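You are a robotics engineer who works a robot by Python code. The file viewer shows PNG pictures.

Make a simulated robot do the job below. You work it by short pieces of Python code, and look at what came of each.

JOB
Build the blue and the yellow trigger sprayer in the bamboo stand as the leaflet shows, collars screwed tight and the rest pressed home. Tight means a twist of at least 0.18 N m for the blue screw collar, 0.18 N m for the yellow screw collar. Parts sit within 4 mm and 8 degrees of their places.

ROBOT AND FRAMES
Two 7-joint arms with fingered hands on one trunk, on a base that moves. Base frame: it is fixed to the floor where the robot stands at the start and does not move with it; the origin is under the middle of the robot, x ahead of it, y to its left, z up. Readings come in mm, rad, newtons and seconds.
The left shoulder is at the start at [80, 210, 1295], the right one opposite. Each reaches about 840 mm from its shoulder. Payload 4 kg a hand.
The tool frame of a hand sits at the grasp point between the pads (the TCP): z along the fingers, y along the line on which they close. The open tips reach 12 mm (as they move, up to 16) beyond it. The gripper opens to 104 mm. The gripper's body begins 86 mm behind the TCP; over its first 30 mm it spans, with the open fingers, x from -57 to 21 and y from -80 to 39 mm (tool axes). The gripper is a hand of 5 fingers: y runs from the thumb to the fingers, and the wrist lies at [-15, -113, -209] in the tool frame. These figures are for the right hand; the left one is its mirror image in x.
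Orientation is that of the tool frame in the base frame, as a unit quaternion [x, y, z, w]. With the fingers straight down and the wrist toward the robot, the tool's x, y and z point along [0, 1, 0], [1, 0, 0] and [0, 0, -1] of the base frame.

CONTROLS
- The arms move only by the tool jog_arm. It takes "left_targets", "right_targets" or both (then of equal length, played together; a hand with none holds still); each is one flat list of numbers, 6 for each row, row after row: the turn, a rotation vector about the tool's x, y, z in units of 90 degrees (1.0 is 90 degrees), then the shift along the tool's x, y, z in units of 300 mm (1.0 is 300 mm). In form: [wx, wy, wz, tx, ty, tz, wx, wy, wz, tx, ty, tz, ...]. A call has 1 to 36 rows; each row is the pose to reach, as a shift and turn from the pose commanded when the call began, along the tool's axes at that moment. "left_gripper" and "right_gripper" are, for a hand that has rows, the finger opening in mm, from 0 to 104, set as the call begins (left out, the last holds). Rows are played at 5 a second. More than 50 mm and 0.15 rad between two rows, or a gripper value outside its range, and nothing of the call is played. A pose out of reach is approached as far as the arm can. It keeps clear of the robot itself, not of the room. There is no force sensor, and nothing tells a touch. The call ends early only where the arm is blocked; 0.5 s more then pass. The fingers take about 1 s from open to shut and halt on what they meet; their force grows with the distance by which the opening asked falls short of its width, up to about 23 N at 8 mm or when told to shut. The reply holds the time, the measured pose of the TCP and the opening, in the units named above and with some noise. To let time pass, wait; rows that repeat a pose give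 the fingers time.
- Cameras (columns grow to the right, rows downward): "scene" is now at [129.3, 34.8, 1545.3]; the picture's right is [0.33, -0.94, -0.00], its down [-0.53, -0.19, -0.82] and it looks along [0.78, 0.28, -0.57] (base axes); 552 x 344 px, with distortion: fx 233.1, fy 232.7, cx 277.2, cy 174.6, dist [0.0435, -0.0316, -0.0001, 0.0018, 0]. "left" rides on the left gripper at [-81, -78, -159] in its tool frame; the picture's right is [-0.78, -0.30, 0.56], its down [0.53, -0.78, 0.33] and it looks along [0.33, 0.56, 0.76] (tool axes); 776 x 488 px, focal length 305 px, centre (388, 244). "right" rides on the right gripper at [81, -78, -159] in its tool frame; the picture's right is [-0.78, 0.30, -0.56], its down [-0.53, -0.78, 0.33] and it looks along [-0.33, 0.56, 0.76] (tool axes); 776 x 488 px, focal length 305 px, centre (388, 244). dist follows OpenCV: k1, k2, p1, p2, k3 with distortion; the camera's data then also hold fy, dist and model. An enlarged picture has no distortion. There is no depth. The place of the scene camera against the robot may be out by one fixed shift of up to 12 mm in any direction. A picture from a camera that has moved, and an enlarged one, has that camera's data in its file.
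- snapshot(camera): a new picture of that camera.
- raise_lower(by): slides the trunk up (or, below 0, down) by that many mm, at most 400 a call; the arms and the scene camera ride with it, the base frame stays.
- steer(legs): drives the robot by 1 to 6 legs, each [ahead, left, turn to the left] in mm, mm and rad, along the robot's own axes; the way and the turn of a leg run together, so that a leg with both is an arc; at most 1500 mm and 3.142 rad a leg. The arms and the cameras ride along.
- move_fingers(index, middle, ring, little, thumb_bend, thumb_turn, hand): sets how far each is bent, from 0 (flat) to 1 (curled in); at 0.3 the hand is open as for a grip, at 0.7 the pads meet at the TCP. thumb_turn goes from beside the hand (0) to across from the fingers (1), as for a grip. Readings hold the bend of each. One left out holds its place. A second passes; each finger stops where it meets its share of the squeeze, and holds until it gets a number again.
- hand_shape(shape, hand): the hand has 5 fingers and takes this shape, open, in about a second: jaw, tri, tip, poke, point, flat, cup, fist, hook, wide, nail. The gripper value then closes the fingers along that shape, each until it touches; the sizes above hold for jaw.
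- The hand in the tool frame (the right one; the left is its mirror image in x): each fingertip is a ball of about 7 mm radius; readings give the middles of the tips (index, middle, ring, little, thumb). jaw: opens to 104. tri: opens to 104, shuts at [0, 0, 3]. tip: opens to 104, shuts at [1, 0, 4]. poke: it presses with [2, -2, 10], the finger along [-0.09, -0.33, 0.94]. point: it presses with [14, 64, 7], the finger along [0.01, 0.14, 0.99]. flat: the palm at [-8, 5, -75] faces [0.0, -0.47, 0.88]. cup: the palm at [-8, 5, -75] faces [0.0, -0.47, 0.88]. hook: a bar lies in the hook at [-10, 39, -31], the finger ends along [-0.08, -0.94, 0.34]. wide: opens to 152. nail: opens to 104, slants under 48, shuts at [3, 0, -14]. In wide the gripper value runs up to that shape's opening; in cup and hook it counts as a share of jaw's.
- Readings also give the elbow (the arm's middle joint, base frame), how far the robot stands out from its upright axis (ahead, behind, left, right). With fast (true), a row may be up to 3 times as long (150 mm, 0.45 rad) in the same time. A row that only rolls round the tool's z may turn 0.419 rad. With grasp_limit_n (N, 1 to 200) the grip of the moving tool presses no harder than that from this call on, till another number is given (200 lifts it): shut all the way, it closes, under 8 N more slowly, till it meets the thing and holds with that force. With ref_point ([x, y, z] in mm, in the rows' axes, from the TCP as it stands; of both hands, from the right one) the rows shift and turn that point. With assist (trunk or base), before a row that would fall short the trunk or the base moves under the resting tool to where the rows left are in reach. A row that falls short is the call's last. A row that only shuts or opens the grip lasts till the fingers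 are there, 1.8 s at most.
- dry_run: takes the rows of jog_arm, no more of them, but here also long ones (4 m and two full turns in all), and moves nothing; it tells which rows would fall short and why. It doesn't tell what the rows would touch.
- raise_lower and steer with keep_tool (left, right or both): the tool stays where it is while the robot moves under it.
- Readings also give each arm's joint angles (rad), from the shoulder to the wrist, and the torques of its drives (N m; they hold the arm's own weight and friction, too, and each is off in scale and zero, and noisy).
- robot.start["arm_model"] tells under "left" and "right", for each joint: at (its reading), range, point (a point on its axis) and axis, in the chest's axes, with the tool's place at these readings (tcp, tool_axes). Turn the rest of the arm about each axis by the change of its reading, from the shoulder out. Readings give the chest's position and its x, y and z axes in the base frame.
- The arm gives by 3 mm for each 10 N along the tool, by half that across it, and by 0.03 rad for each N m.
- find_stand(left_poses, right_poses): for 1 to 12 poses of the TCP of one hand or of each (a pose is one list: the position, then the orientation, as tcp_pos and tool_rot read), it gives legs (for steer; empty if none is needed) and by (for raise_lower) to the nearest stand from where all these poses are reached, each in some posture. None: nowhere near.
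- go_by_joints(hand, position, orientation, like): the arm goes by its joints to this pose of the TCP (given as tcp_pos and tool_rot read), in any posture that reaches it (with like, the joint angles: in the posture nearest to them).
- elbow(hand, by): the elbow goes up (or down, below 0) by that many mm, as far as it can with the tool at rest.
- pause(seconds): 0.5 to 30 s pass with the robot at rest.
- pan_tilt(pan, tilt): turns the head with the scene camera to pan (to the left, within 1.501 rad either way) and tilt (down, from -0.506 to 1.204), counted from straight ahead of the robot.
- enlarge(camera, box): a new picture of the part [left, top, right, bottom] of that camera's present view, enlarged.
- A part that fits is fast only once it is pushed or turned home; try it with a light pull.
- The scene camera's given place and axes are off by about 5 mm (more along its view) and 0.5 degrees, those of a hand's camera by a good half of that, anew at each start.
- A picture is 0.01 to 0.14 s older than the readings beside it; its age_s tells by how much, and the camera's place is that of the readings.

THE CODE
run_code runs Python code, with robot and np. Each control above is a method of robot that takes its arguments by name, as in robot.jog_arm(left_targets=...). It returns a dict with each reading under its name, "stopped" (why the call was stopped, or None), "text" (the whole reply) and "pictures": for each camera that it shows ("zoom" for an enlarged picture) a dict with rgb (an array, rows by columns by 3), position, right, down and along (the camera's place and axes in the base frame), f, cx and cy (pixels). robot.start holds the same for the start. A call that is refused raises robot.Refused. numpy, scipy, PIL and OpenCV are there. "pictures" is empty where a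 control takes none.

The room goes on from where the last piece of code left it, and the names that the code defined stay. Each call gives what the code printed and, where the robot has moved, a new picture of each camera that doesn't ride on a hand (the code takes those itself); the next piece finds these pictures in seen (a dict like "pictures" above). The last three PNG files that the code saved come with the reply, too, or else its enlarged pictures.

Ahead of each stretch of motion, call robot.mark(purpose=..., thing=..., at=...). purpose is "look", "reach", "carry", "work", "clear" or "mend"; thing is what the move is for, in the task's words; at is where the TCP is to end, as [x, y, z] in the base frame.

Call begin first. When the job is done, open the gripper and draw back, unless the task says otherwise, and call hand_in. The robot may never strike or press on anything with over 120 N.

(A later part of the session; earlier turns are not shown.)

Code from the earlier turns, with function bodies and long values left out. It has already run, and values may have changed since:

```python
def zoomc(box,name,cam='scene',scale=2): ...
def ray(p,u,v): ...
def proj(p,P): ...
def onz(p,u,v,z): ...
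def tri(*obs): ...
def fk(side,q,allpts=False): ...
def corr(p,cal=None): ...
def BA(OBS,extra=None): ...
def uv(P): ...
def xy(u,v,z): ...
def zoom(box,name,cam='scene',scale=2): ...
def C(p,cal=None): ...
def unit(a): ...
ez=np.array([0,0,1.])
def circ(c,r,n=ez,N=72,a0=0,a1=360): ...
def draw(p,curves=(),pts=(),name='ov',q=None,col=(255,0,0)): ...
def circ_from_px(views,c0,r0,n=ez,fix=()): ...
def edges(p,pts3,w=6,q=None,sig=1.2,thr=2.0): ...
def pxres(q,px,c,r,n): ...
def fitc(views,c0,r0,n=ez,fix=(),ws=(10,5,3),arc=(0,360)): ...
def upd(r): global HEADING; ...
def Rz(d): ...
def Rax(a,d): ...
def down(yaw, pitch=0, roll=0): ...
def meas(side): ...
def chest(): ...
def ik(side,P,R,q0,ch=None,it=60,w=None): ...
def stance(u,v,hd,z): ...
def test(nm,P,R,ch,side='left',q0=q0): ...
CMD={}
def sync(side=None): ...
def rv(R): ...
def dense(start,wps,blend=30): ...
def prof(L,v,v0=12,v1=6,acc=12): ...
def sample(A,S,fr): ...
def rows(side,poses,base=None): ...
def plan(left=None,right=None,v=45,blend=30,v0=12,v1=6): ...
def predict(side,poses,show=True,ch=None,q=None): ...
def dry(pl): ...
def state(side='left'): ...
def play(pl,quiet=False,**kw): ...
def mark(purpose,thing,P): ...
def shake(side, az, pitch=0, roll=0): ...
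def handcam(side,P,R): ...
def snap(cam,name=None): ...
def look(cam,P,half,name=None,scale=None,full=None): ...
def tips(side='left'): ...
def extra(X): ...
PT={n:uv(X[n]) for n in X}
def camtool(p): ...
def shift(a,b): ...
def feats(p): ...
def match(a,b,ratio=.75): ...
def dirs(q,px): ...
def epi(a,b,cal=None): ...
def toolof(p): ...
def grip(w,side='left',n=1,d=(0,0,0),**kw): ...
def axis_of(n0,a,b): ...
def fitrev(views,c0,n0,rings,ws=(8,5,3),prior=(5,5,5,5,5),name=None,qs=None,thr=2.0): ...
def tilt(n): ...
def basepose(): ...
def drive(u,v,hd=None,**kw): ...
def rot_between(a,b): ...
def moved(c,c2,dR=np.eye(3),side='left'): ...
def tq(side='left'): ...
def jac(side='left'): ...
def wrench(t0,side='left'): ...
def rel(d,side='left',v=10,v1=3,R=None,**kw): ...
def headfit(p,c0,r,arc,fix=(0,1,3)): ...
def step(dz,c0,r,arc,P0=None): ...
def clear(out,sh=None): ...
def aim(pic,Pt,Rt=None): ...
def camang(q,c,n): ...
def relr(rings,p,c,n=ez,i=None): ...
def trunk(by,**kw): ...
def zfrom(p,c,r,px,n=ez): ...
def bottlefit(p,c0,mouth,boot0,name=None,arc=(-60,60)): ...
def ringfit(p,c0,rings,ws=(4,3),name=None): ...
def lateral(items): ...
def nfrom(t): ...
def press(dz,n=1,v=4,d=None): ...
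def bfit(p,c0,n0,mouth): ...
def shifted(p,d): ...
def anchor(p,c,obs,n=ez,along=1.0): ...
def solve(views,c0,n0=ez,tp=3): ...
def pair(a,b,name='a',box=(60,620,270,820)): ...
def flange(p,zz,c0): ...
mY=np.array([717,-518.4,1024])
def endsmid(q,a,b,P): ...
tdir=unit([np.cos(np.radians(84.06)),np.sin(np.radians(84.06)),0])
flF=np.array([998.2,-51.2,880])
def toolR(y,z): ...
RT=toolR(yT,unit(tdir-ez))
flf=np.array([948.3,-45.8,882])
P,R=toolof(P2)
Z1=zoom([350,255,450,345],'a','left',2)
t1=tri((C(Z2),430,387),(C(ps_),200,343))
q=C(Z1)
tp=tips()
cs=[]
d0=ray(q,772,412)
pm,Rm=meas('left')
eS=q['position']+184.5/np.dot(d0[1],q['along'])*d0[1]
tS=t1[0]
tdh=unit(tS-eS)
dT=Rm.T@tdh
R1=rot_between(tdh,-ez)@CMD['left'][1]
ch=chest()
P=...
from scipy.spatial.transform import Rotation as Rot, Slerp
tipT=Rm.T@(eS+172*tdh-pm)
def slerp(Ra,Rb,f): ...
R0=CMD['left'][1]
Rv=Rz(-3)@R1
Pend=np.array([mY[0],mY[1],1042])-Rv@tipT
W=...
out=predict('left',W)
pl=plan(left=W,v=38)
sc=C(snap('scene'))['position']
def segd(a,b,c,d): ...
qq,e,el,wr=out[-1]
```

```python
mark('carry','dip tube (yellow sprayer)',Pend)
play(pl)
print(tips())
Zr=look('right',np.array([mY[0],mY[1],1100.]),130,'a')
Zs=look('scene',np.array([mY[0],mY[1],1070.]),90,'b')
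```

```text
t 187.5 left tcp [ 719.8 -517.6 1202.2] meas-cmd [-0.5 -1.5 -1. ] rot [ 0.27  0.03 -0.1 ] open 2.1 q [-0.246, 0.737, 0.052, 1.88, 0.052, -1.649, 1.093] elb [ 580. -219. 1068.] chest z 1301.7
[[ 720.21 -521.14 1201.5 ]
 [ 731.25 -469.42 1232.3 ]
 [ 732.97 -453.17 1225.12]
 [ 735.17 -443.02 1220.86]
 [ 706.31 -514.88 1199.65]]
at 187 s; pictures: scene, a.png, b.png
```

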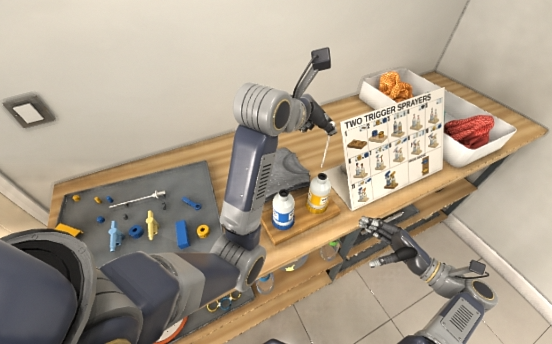

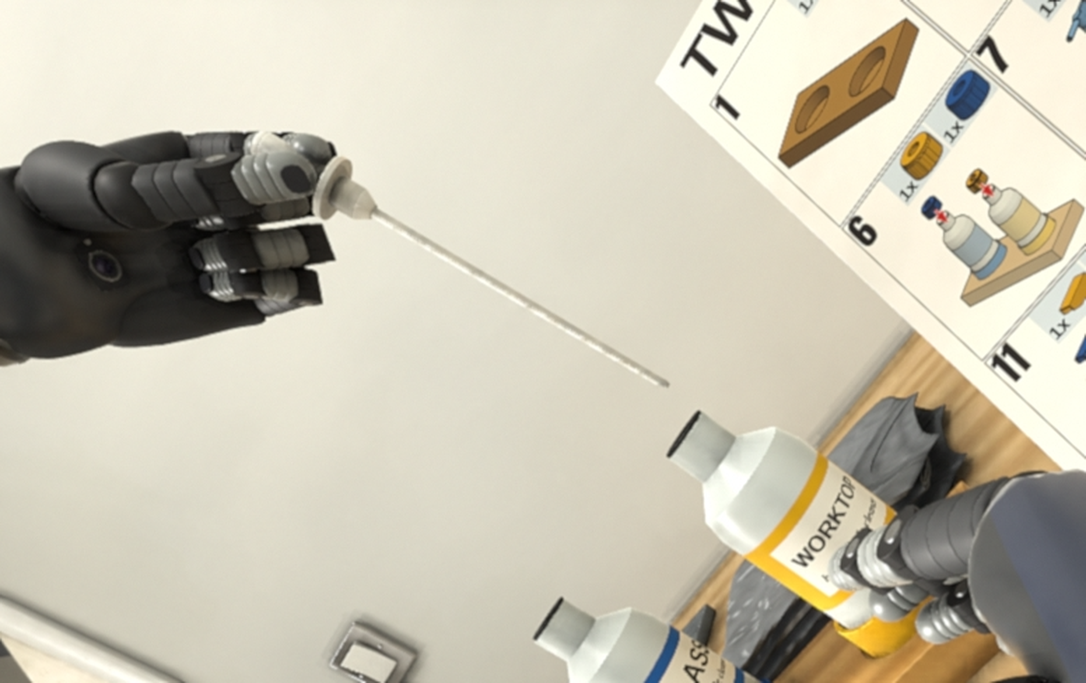

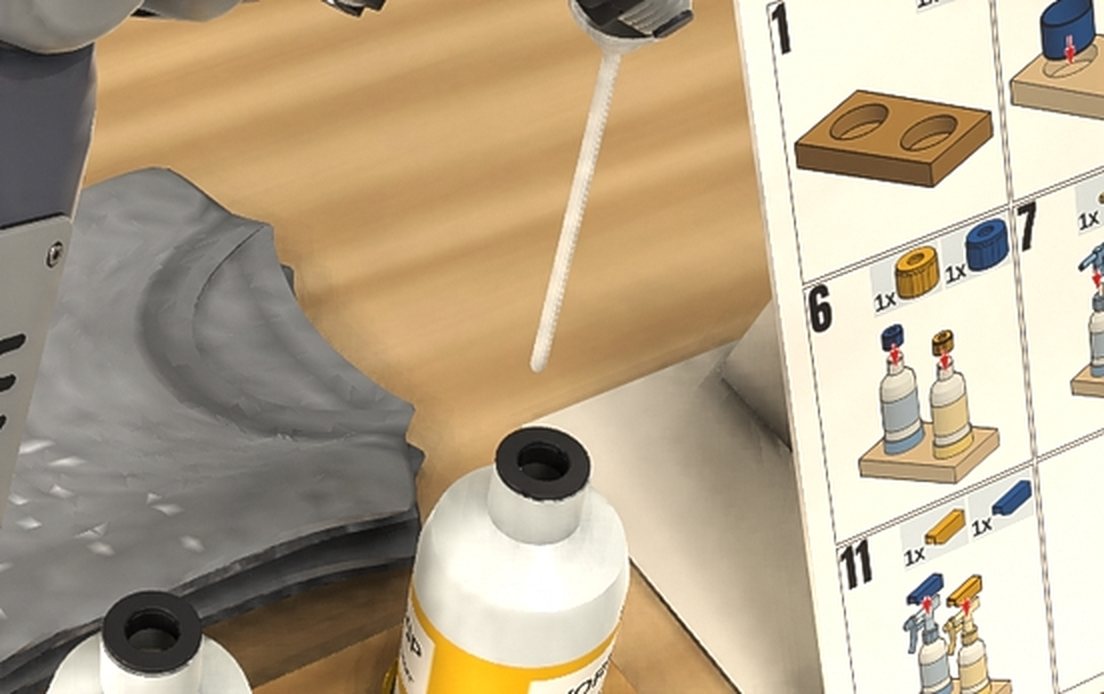

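```python
qr,qs=C(Zr),C(Zs)
m_=tri((qr,683,435),(qs,543,462)); t_=tri((qr,667,385),(qs,537,368)); c_=tri((qr,374,212),(qs,610,55))
print(m_,t_,c_)
d_=unit(t_[0]-c_[0]); print(d_,np.linalg.norm(t_[0]-c_[0]),np.degrees(np.arccos(-d_[2])))
print(t_[0]-m_[0]); print(qr['position'],qs['position'])
```

```text
(array([ 713.16, -518.14, 1027.81]), [0.5, 0.5]) (array([ 732.05, -526.17, 1045.1 ]), [0.2, 0.2]) (array([ 716.39, -515.56, 1172.78]), [0.8, 0.8])
[ 0.12 -0.08 -0.99] 129.07697331100618 8.425578297091393
[18.89 -8.03 17.28]
[ 373.24 -638.27 1051.15] [ 381.9  -217.15 1530.26]
at 187 s; pictures: none, as the robot has not moved
```

```python
dR=rot_between(d_,-ez)
P,R=moved(t_[0],m_[0]+np.array([0,0,8.]),dR)
print(P-CMD['left'][0])
play(plan(left=[(P,R)],v=12))
Zr=look('right',np.array([mY[0],mY[1],1100.]),100,'a')
Zs=look('scene',np.array([mY[0],mY[1],1080.]),80,'b')
```

```text
Traceback (most recent call last):
  File "code124", line 1, in <module>
    dR=rot_between(d_,-ez)
  File "code39", line 4, in rot_between
    return np.eye(3) if s<1e-9 else Rv(x/s*np.arctan2(s,a@b))
                                    ~~^^^^^^^^^^^^^^^^^^^^^^^
TypeError: 'numpy.ndarray' object is not callable
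at 187 s; pictures: none, as the robot has not moved
```

```python
RVtube=Rv
def Rv(v): return Rot.from_rotvec(np.array(v,float)).as_matrix()
import types
used=set()
for k,f_ in list(globals().items()):
    if isinstance(f_,types.FunctionType) and f_.__code__.co_filename.startswith('code'):
        used|=set(f_.__code__.co_names)
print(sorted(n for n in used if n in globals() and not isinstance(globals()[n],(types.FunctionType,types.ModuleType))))
dR=rot_between(d_,-ez)
P,R=moved(t_[0],m_[0]+np.array([0,0,8.]),dR)
print(P-CMD['left'][0], rv(dR))
assert np.linalg.norm(P-CMD['left'][0])<20
play(plan(left=[(P,R)],v=12))
Zr=look('right',np.array([mY[0],mY[1],1100.]),100,'a')
Zs=look('scene',np.array([mY[0],mY[1],1080.]),80,'b')
```

```text
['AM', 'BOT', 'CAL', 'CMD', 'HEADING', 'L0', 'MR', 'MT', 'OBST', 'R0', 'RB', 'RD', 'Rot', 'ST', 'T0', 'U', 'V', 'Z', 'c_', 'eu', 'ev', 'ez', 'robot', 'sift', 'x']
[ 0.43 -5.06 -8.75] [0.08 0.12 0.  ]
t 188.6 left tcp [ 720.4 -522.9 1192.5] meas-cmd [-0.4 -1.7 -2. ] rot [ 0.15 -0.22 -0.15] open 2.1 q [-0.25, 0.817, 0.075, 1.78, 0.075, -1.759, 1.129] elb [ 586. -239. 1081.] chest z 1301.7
at 189 s; pictures: scene, a.png, b.png
```

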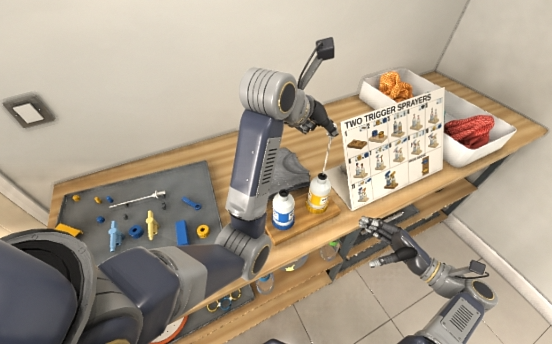

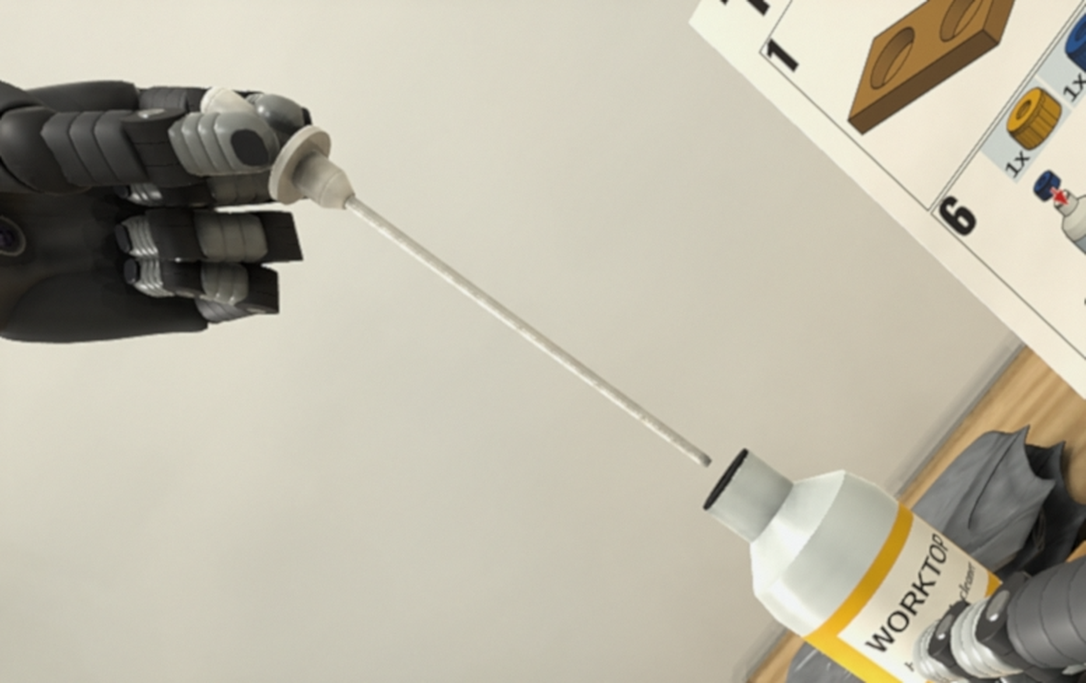

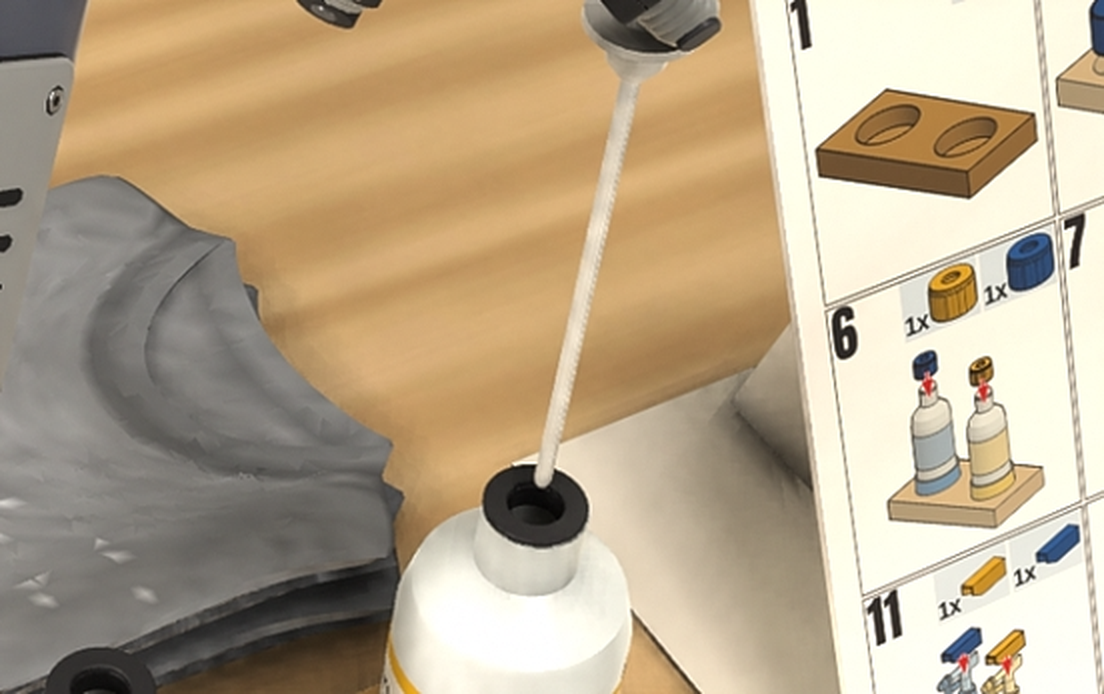

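```python
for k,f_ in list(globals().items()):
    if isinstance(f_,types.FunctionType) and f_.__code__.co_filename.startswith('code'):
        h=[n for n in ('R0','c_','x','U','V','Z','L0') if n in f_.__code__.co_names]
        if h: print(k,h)
qr,qs=C(Zr),C(Zs)
m_=tri((qr,725,479),(qs,535,503)); t_=tri((qr,708,463),(qs,542,484)); k_=tri((qr,349,201),(qs,631,78))
print(m_,t_,k_)
d_=unit(t_[0]-k_[0]); print(d_,np.linalg.norm(t_[0]-k_[0]),np.degrees(np.arccos(-d_[2])))
print(t_[0]-m_[0],k_[0]-m_[0])
```

```text
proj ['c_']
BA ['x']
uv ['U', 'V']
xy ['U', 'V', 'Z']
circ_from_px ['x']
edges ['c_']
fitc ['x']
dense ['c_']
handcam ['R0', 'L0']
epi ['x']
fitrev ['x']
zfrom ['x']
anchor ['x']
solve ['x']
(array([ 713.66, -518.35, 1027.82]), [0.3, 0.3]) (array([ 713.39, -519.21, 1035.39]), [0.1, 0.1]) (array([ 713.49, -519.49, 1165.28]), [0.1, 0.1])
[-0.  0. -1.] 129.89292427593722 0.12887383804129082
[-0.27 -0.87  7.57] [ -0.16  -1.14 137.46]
at 189 s; pictures: none, as the robot has not moved
```

```python
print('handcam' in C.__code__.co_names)
rel((0.2,1.0,-133),v=25,v1=5)
Zr=look('right',np.array([mY[0],mY[1],1035.]),35,'a')
Zs=look('scene',np.array([mY[0],mY[1],1035.]),35,'b')
```

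```text
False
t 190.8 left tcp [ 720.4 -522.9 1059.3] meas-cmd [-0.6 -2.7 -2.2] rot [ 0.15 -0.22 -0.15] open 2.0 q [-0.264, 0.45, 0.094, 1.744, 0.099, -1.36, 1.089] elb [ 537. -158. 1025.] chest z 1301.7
at 191 s; pictures: scene, a.png, b.png
```

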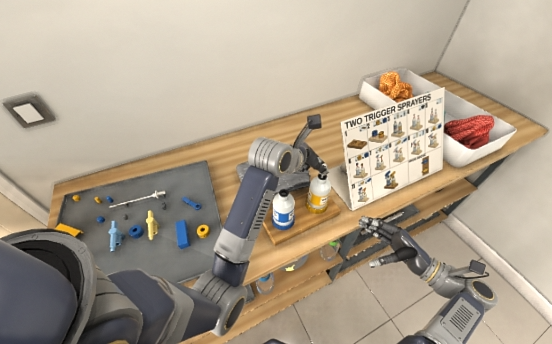

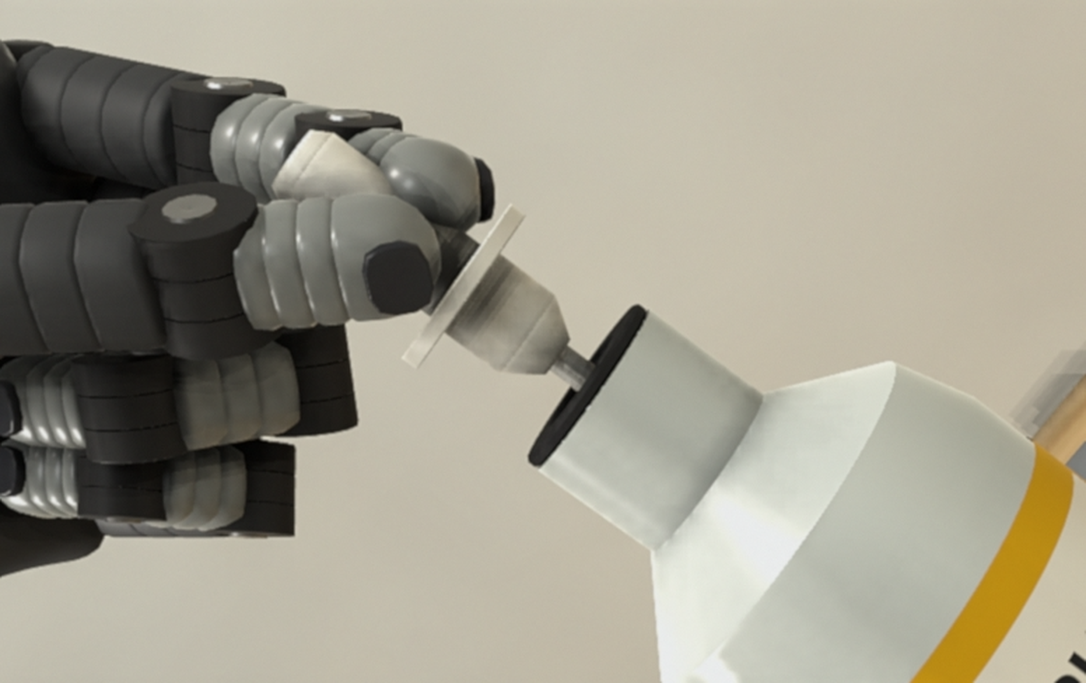

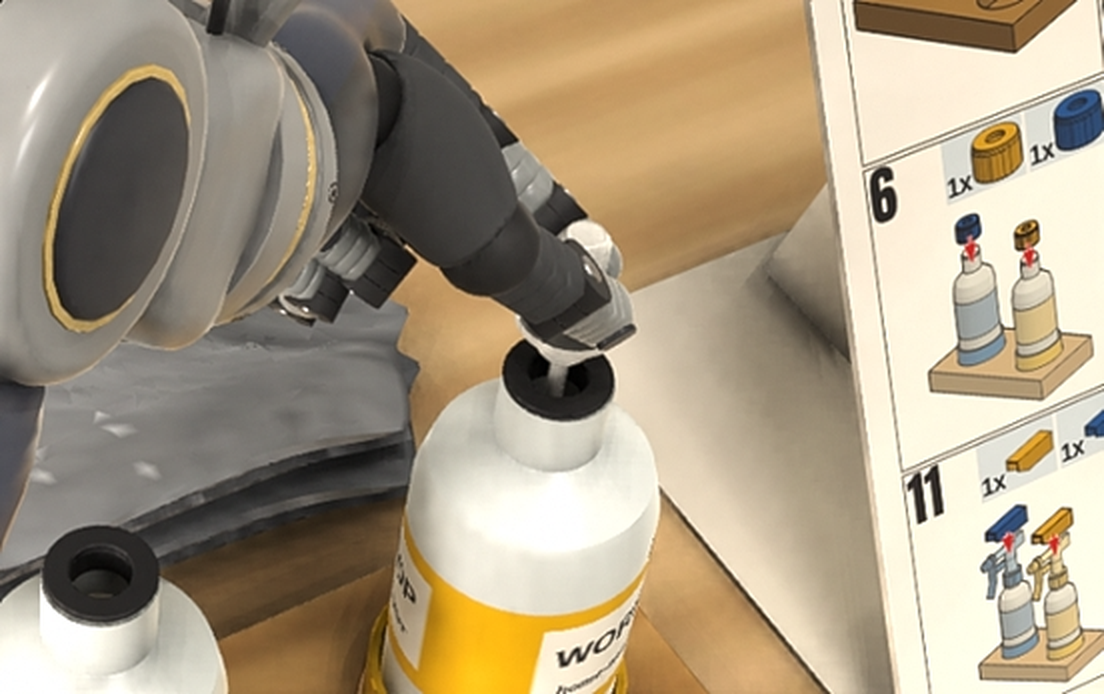

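```python
mark('work','dip tube (yellow sprayer)',CMD['left'][0]+np.array([-0.8,1,-26]))
rel((-0.8,1.0,-19),v=8,v1=3)
T0=tq()
press(2,n=3)
Zr=look('right',np.array([mY[0],mY[1],1030.]),30,'a')
```

```text
t 191.9 left tcp [ 721.3 -521.5 1040.3] meas-cmd [ 1.1 -2.3 -2.2] rot [-0.03 -0.3   0.01] open 2.0 q [-0.264, 0.408, 0.098, 1.728, 0.106, -1.302, 1.082] elb [ 534. -147. 1020.] chest z 1301.7
cmd [ 720.2 -519.2 1044.5] meas-cmd [-0.2 -1.8 -2.4] F [-0.7  1.9  1. ] open 2.0
cmd [ 720.2 -519.2 1046.5] meas-cmd [ 0.5 -2.4 -2.6] F [-0.6  1.1  0.4] open 2.0
cmd [ 720.2 -519.2 1048.5] meas-cmd [ 0.7 -2.5 -3.1] F [-0.2  0.7  0.4] open 2.0
at 194 s; pictures: scene, a.png
```

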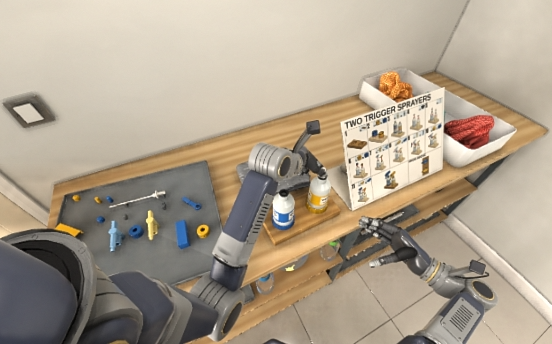

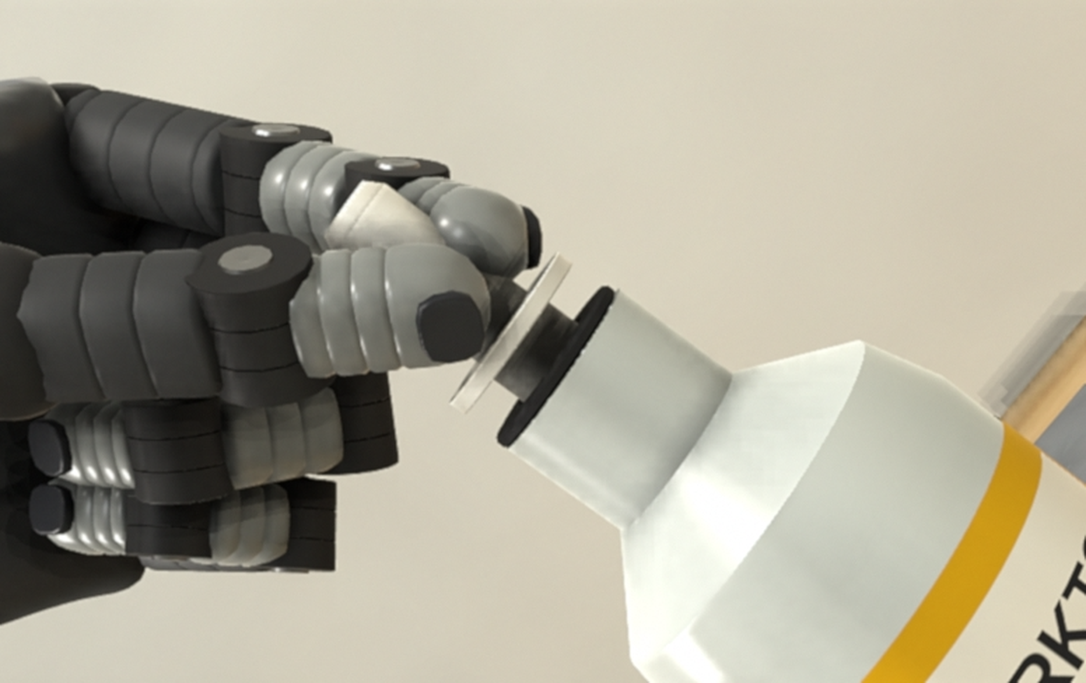

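```python
rel((0,0,-10),v=5,v1=3)
print(wrench(T0))
press(-4,n=2)
Zr=look('right',np.array([mY[0],mY[1],1030.]),30,'a')
```

```text
t 194.5 left tcp [ 720.8 -522.5 1039.5] meas-cmd [ 0.6 -3.3  1. ] rot [-0.31 -0.36 -0.  ] open 2.7 q [-0.264, 0.403, 0.098, 1.723, 0.108, -1.288, 1.082] elb [ 532. -145. 1019.] chest z 1302.2
(array([-0.6,  1. , -4.7]), array([ 0.37, -1.93, -2.64,  0.87,  0.23, -0.02]), array([-0.41, -1.74, -0.28, -1.98, -0.32, -1.03, -0.17]))
cmd [ 720.2 -519.2 1034.5] meas-cmd [-0.9 -3.2  4.3] F [-0.1  4.7 -8.9] open 0.1
cmd [ 720.2 -519.2 1030.5] meas-cmd [-0.2 -4.2  7.5] F [ -0.7   2.8 -13.3] open 0.1
at 196 s; pictures: scene, a.png
```

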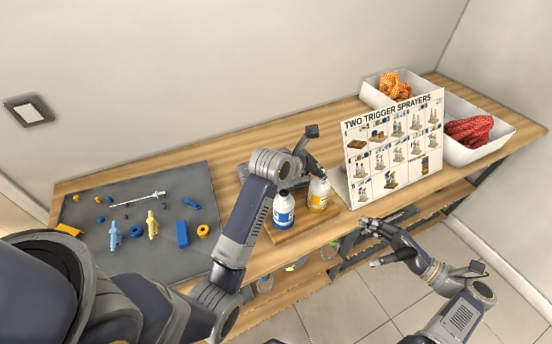

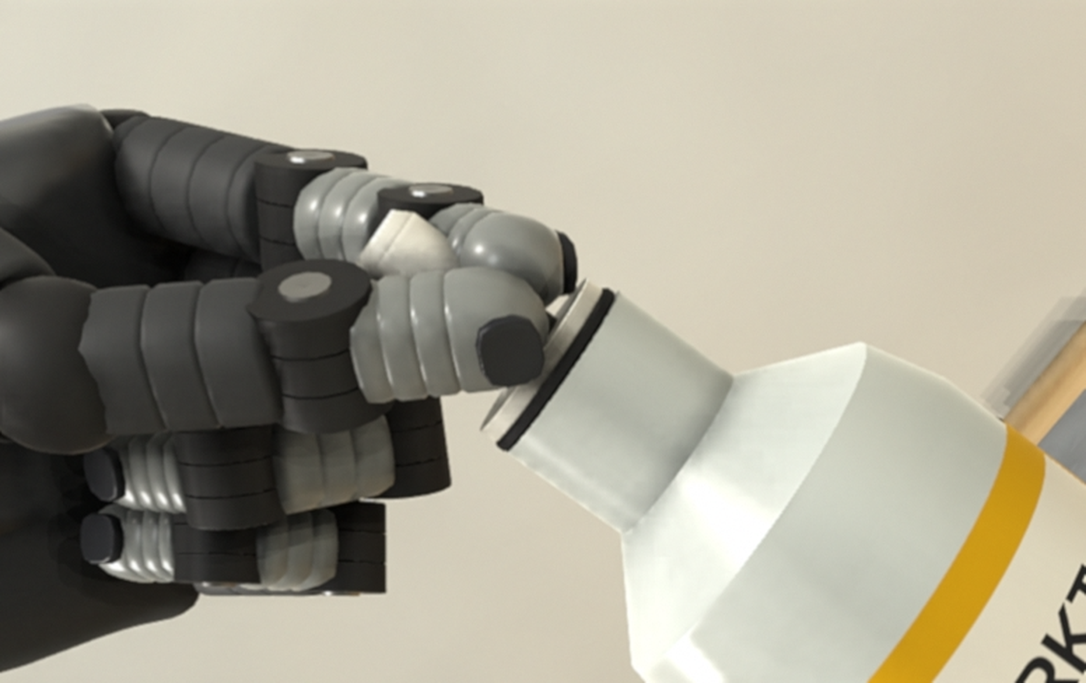

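```python
rel((0,0,14.5),v=6,v1=3)
print(wrench(T0)[0])
Zr=look('right',np.array([mY[0],mY[1],1030.]),30,'a')
```

```text
t 196.8 left tcp [ 720.7 -521.8 1043.6] meas-cmd [ 0.5 -2.6 -1.4] rot [ 0.13 -0.37 -0.09] open 0.1 q [-0.265, 0.412, 0.096, 1.731, 0.103, -1.311, 1.086] elb [ 532. -148. 1017.] chest z 1302.6
[ 0.1  0.2 -0. ]
at 197 s; pictures: scene, a.png
```

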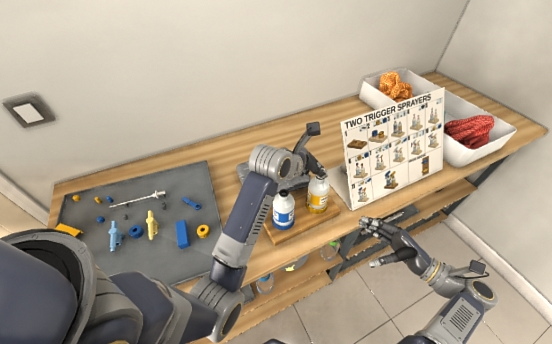

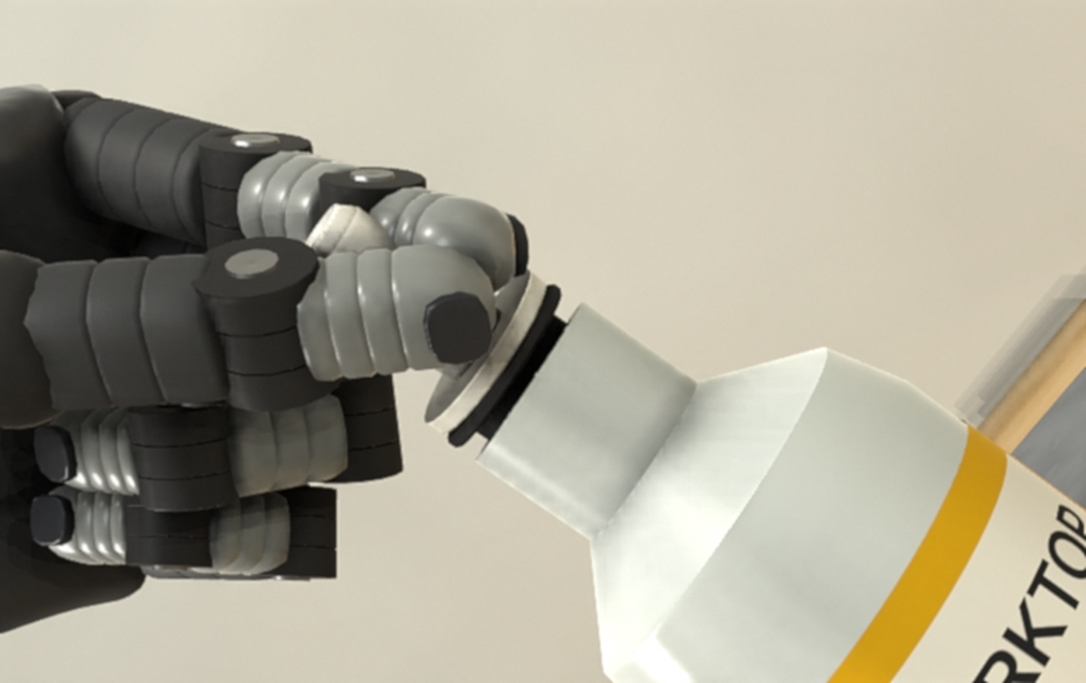

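```python
Zs=look('scene',np.array([mY[0],mY[1],990.]),70,'a')
Zr2=look('right',np.array([mY[0],mY[1],960.]),100,'b')
Zl=look('left',np.array([mY[0],mY[1],1030.]),30,'c')
print(tips())
```

```text
[[ 719.79 -524.37 1042.72]
 [ 737.57 -475.34 1076.86]
 [ 738.57 -459.29 1071.4 ]
 [ 738.3  -448.03 1065.96]
 [ 709.56 -518.53 1042.44]]
at 197 s; pictures: a.png, b.png, c.png
```

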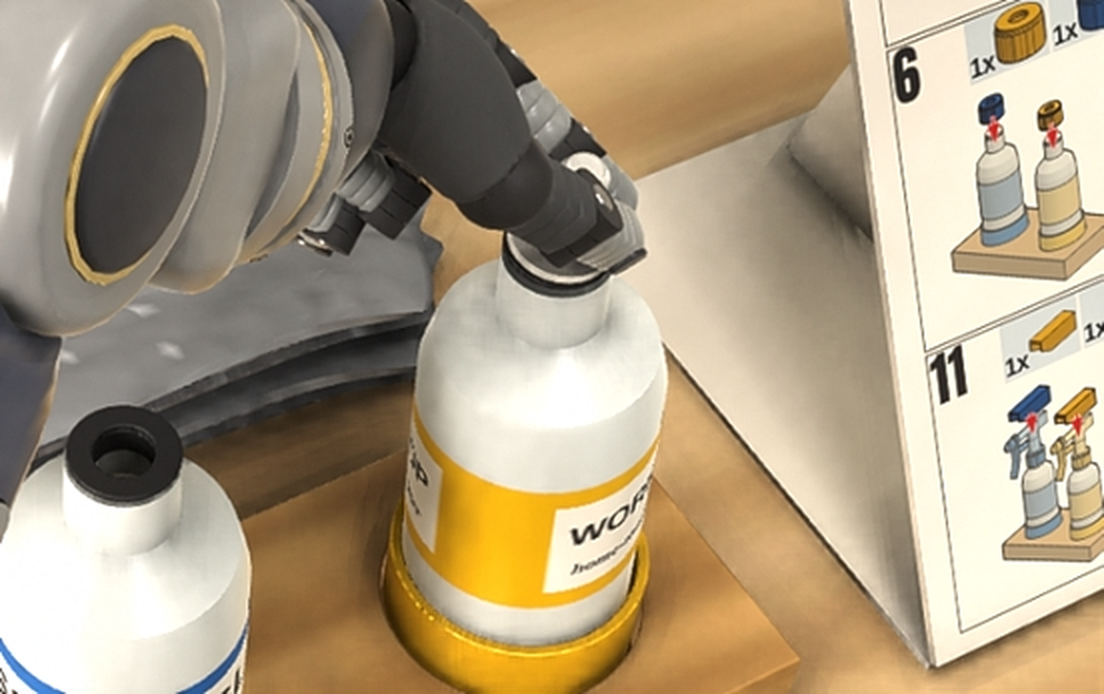

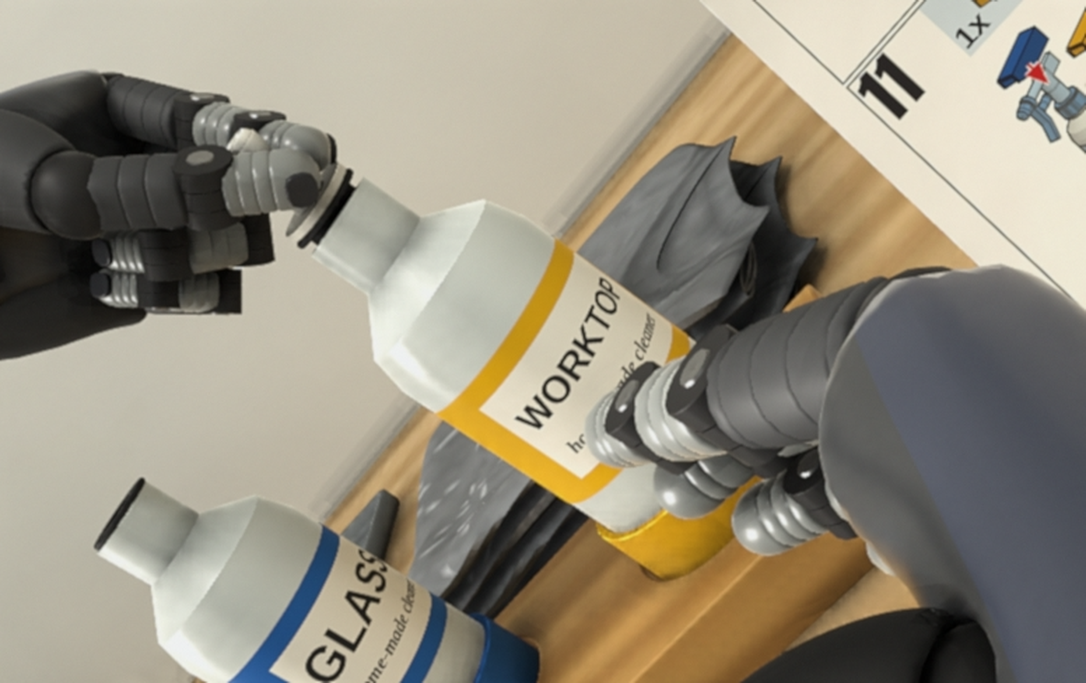

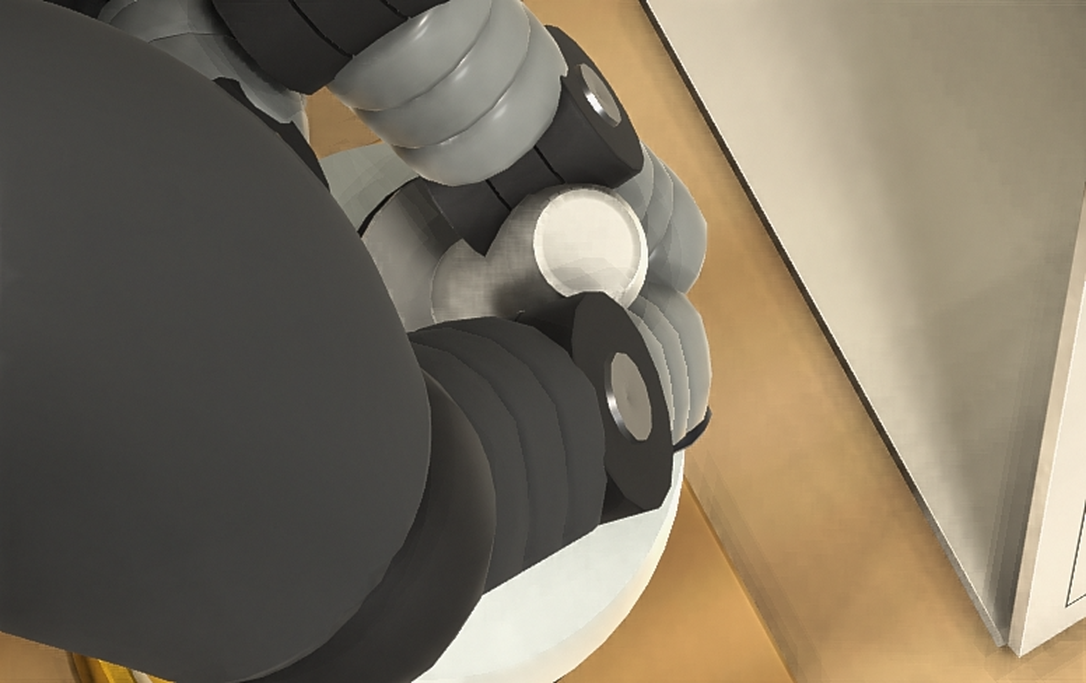

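```python
qs=C(Zs); qr=C(Zr)
m0=m_[0].copy()
# neck sides in head picture at about 10 mm under the mouth
Pn=m0-np.array([0,0,12.])
print(proj(qs,Pn), proj(qs,m0))
n1=tri((qs,553,300),(qr,531+0.83*77,383+0.56*77)); print(n1, n1[0]-Pn)
draw(Zs,[circ(m0-ez*2,13.4),circ(m0-ez*22,13.4)],name='a',q=qs)
```

```text
[573.54 287.36] [580.54 254.88]
(array([ 712.93, -512.84, 1017.01]), [1.6, 1.6]) [-0.73  5.51  1.19]
at 197 s; pictures: a.png
```

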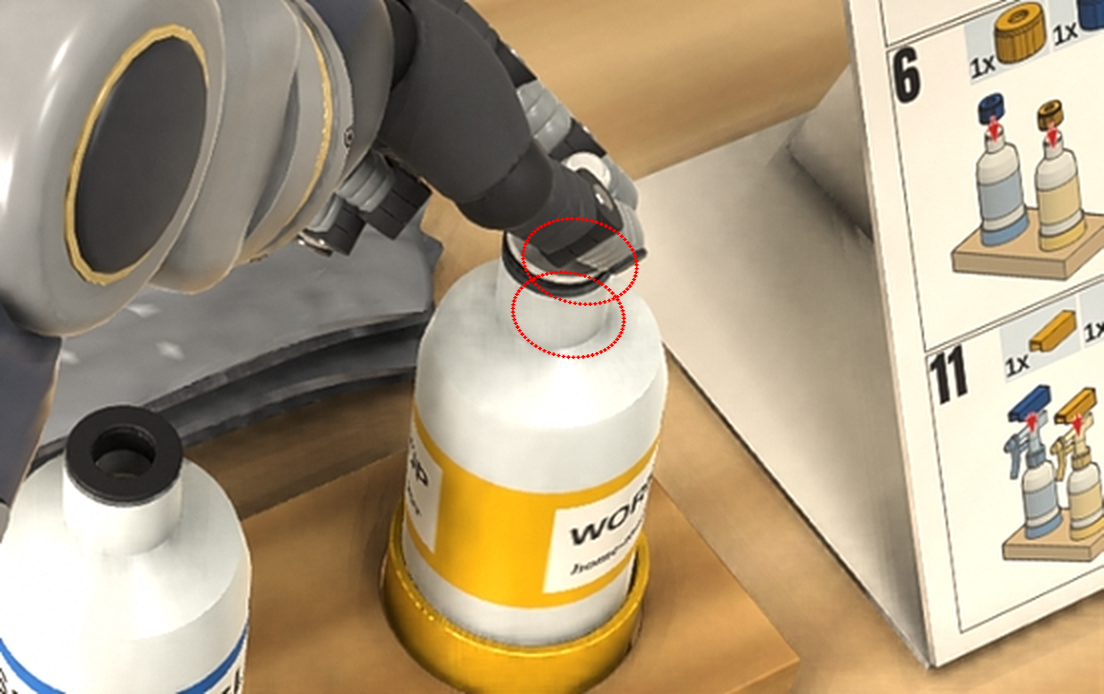

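```python
mark('carry','dip tube (yellow sprayer)',CMD['left'][0]+np.array([-0.5,-4,-6.5]))
rel((-0.5,-4,-6.5),v=4,v1=3)
print(wrench(T0)[0])
Zr=look('right',np.array([mY[0],mY[1],1030.]),30,'a')
```

```text
t 197.8 left tcp [ 718.6 -525.1 1037.8] meas-cmd [-1.1 -1.9 -0.7] rot [ 0.04 -0.43 -0.04] open 0.1 q [-0.271, 0.41, 0.094, 1.712, 0.099, -1.286, 1.091] elb [ 530. -148. 1018.] chest z 1302.6
[-0.   1.9 -2. ]
at 198 s; pictures: scene, a.png
```

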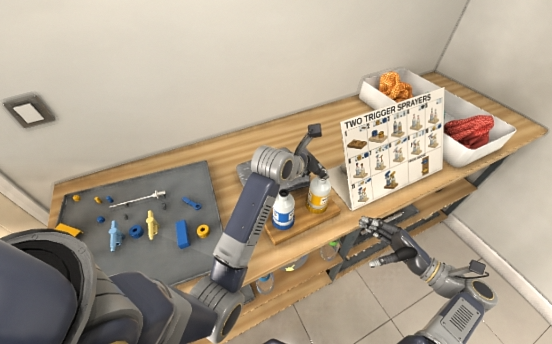

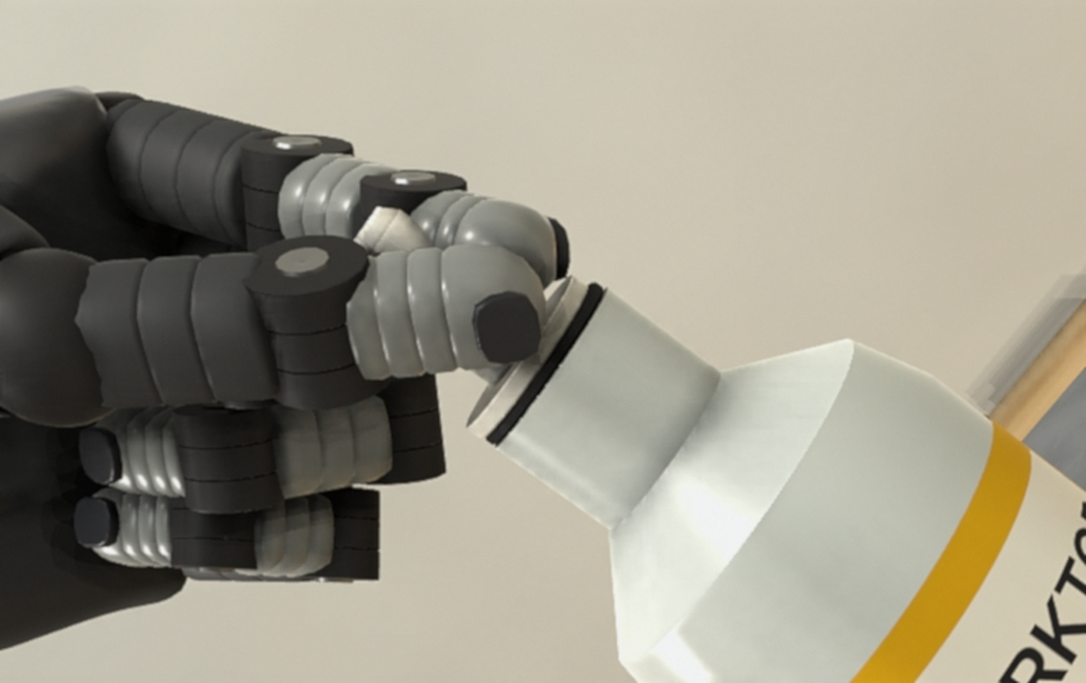

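```python
mark('clear','dip tube (yellow sprayer)',CMD['left'][0]+np.array([0,15,50]))
grip(38,n=2,d=(0,0,2))
rel((0,15,48),v=25,v1=10)
Zr=look('right',np.array([mY[0],mY[1],1030.]),30,'a')
print(PT,flf,flF,PT-flf, RT, tdir)
Zs=look('scene',flF,45,'b')
```

```text
t 198.7 left tcp [ 719.9 -525.8 1040.3] meas-cmd [ 0.3 -2.6 -0.2] rot [-0.02 -0.35 -0.07] open 13.6 q [-0.271, 0.41, 0.094, 1.717, 0.099, -1.29, 1.091] elb [ 534. -150. 1018.] chest z 1302.6
t 200.3 left tcp [ 719.3 -510.4 1087.7] meas-cmd [-0.4 -2.2 -0.8] rot [ 0.04 -0.43 -0.04] open 39.7 q [-0.251, 0.487, 0.099, 1.812, 0.105, -1.466, 1.086] elb [ 543. -167. 1027.] chest z 1302.6
Traceback (most recent call last):
  File "code134", line 5, in <module>
    print(PT,flf,flF,PT-flf, RT, tdir)
                     ~~^~~~
TypeError: unsupported operand type(s) for -: 'dict' and 'float'
at 200 s; pictures: scene, a.png
```

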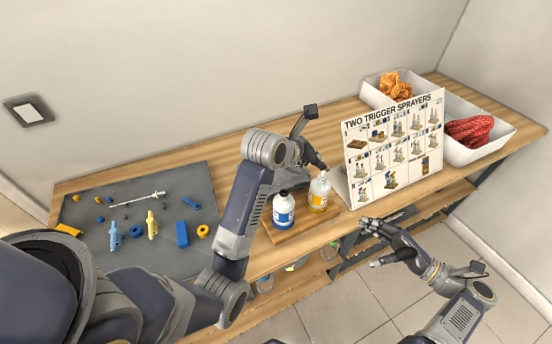

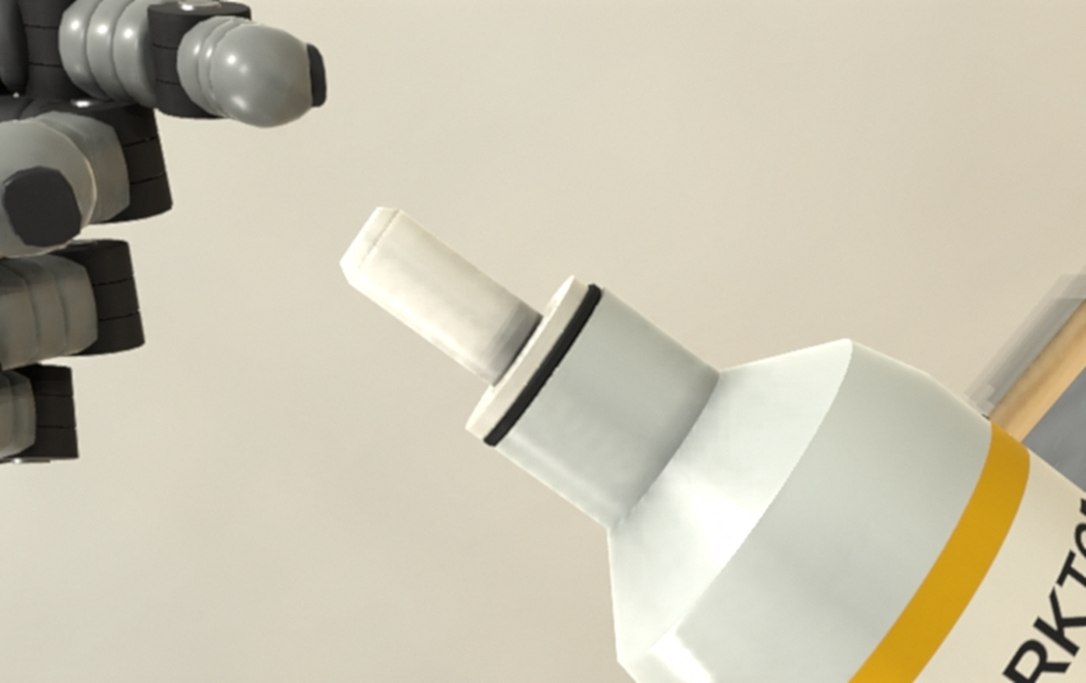

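```python
print(flf,flF, RT, tdir)
Zs=look('scene',np.array(flF)+np.array([0,30,0]),55,'b')
qs=C(Zs)
draw(Zs,[circ(flF,12.6,tdir),circ(flF-24.5*tdir,5,tdir),np.array([flF+s*tdir for s in range(0,150,3)])],name='a',q=qs)
```

```text
[948.3 -45.8 882. ] [998.2 -51.2 880. ] [[ 0.07  0.99  0.07]
 [ 0.7  -0.1   0.7 ]
 [ 0.71  0.   -0.71]] [0.1  0.99 0.  ]
at 200 s; pictures: b.png, a.png
```

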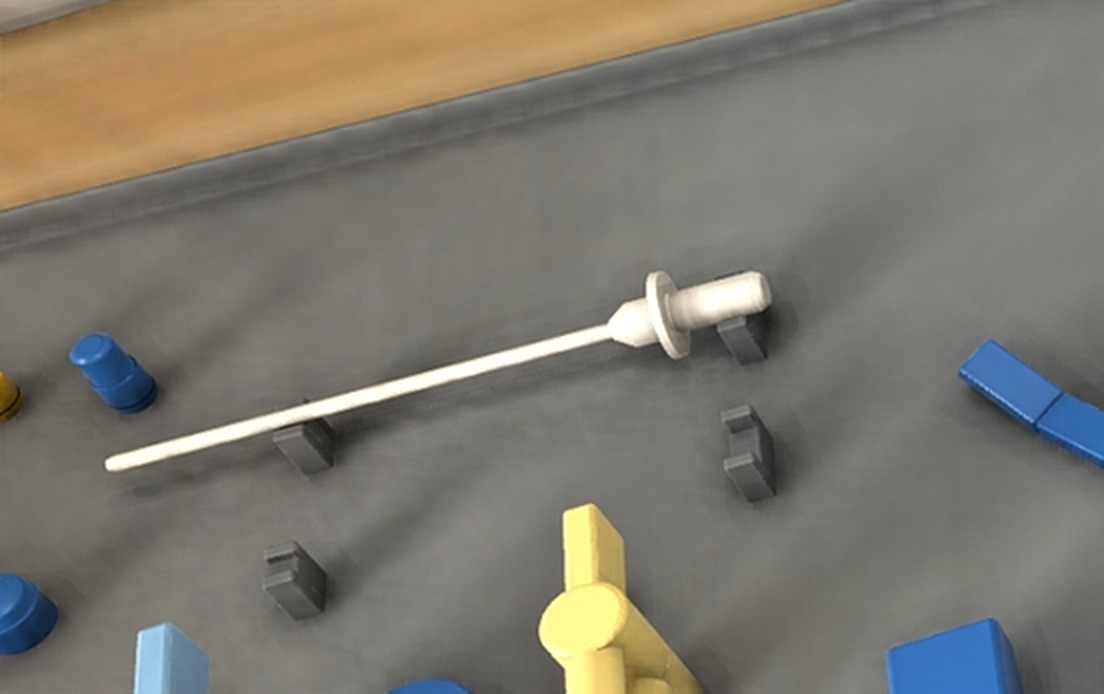

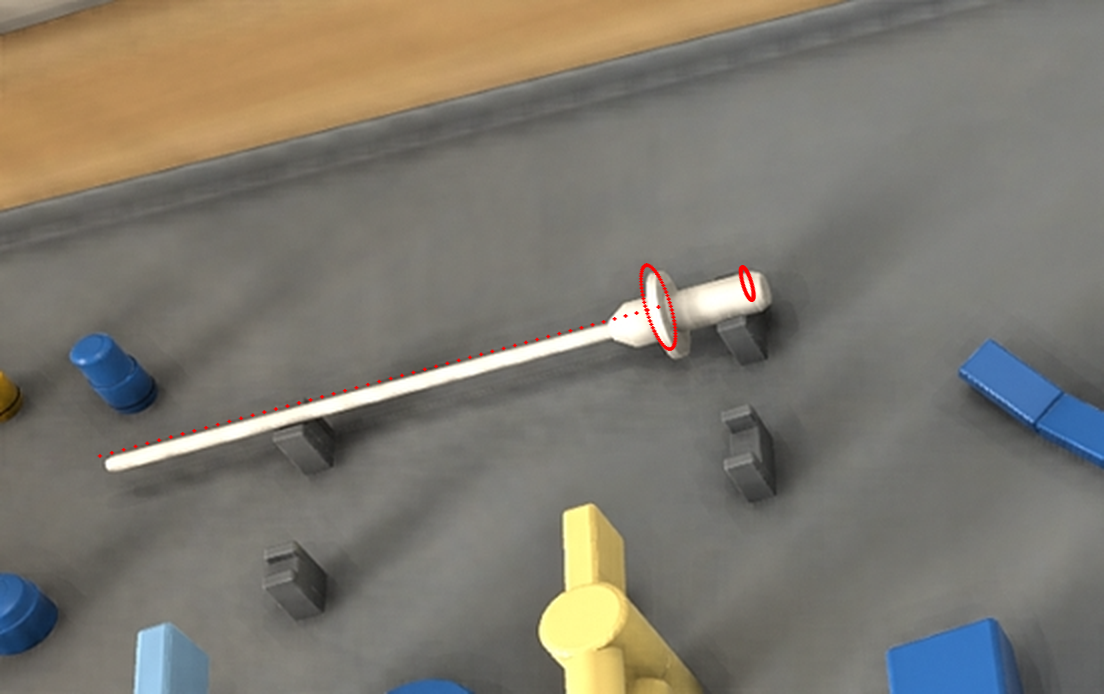

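```python
flG=np.array([998.3,-50.8,882.])
zT=RT[:,2]
Pg=flG-7.5*tdir-3.0*zT+np.array([0,2.2,0.5])
Ppre=Pg-28*zT
Rc=CMD['left'][1]
W=[(np.array([770,-420,1105.]),slerp(Rc,RT,0.15)),(np.array([920,-190,1020.]),slerp(Rc,RT,0.75)),(Ppre-25*zT,RT),(Ppre,RT)]
out=predict('left',W); print(clear(out))
pl=plan(left=W,v=45); dry(pl)
mark('reach','dip tube (blue sprayer)',Pg)
play(pl,left_gripper=30,grasp_limit_n=6)
Zl=look('left',flG-10*tdir,28,'a'); print(tips())
```

```text
0 err 0 [-0.06  0.61  0.12  1.87  0.08 -1.81  0.82] elb [ 584. -178. 1045.] wr [ 720. -282. 1293.]
  1 err 0 [ 0.41  0.58 -0.18  1.6  -0.44 -1.73  0.13] elb [ 621. -111. 1041.] wr [ 815. -246. 1227.]
  2 err 0 [ 0.56  0.49 -0.28  1.2  -0.76 -1.27  0.19] elb [ 604.  -82. 1029.] wr [ 866. -220. 1081.]
  3 err 0 [ 0.6   0.46 -0.27  1.18 -0.77 -1.21  0.2 ] elb [ 598.  -76. 1026.] wr [ 868. -203. 1063.]
(999, None)
17 rows; every row is in reach
left fingertips at the last pose, as now bent (base frame): [[1023.0, 68.0, 901.0], [993.0, 37.0, 944.0], [990.0, 42.0, 961.0], [989.0, 45.0, 973.0], [969.0, 65.0, 902.0]]
t 204.7 left tcp [994.7 -80.3 904.8] meas-cmd [-0.5 -2.5  0.4] rot [-0.1  -0.2  -0.16] open 30.8 q [0.585, 0.45, -0.248, 1.206, -0.78, -1.211, 0.19] elb [ 593.  -79. 1025.] chest z 1303.5
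[[1017.41  -79.85  902.97]
 [ 987.15 -106.57  944.49]
 [ 985.79 -100.85  960.74]
 [ 984.31  -97.34  973.24]
 [ 971.96  -75.98  902.66]]
at 205 s; pictures: scene, a.png
```

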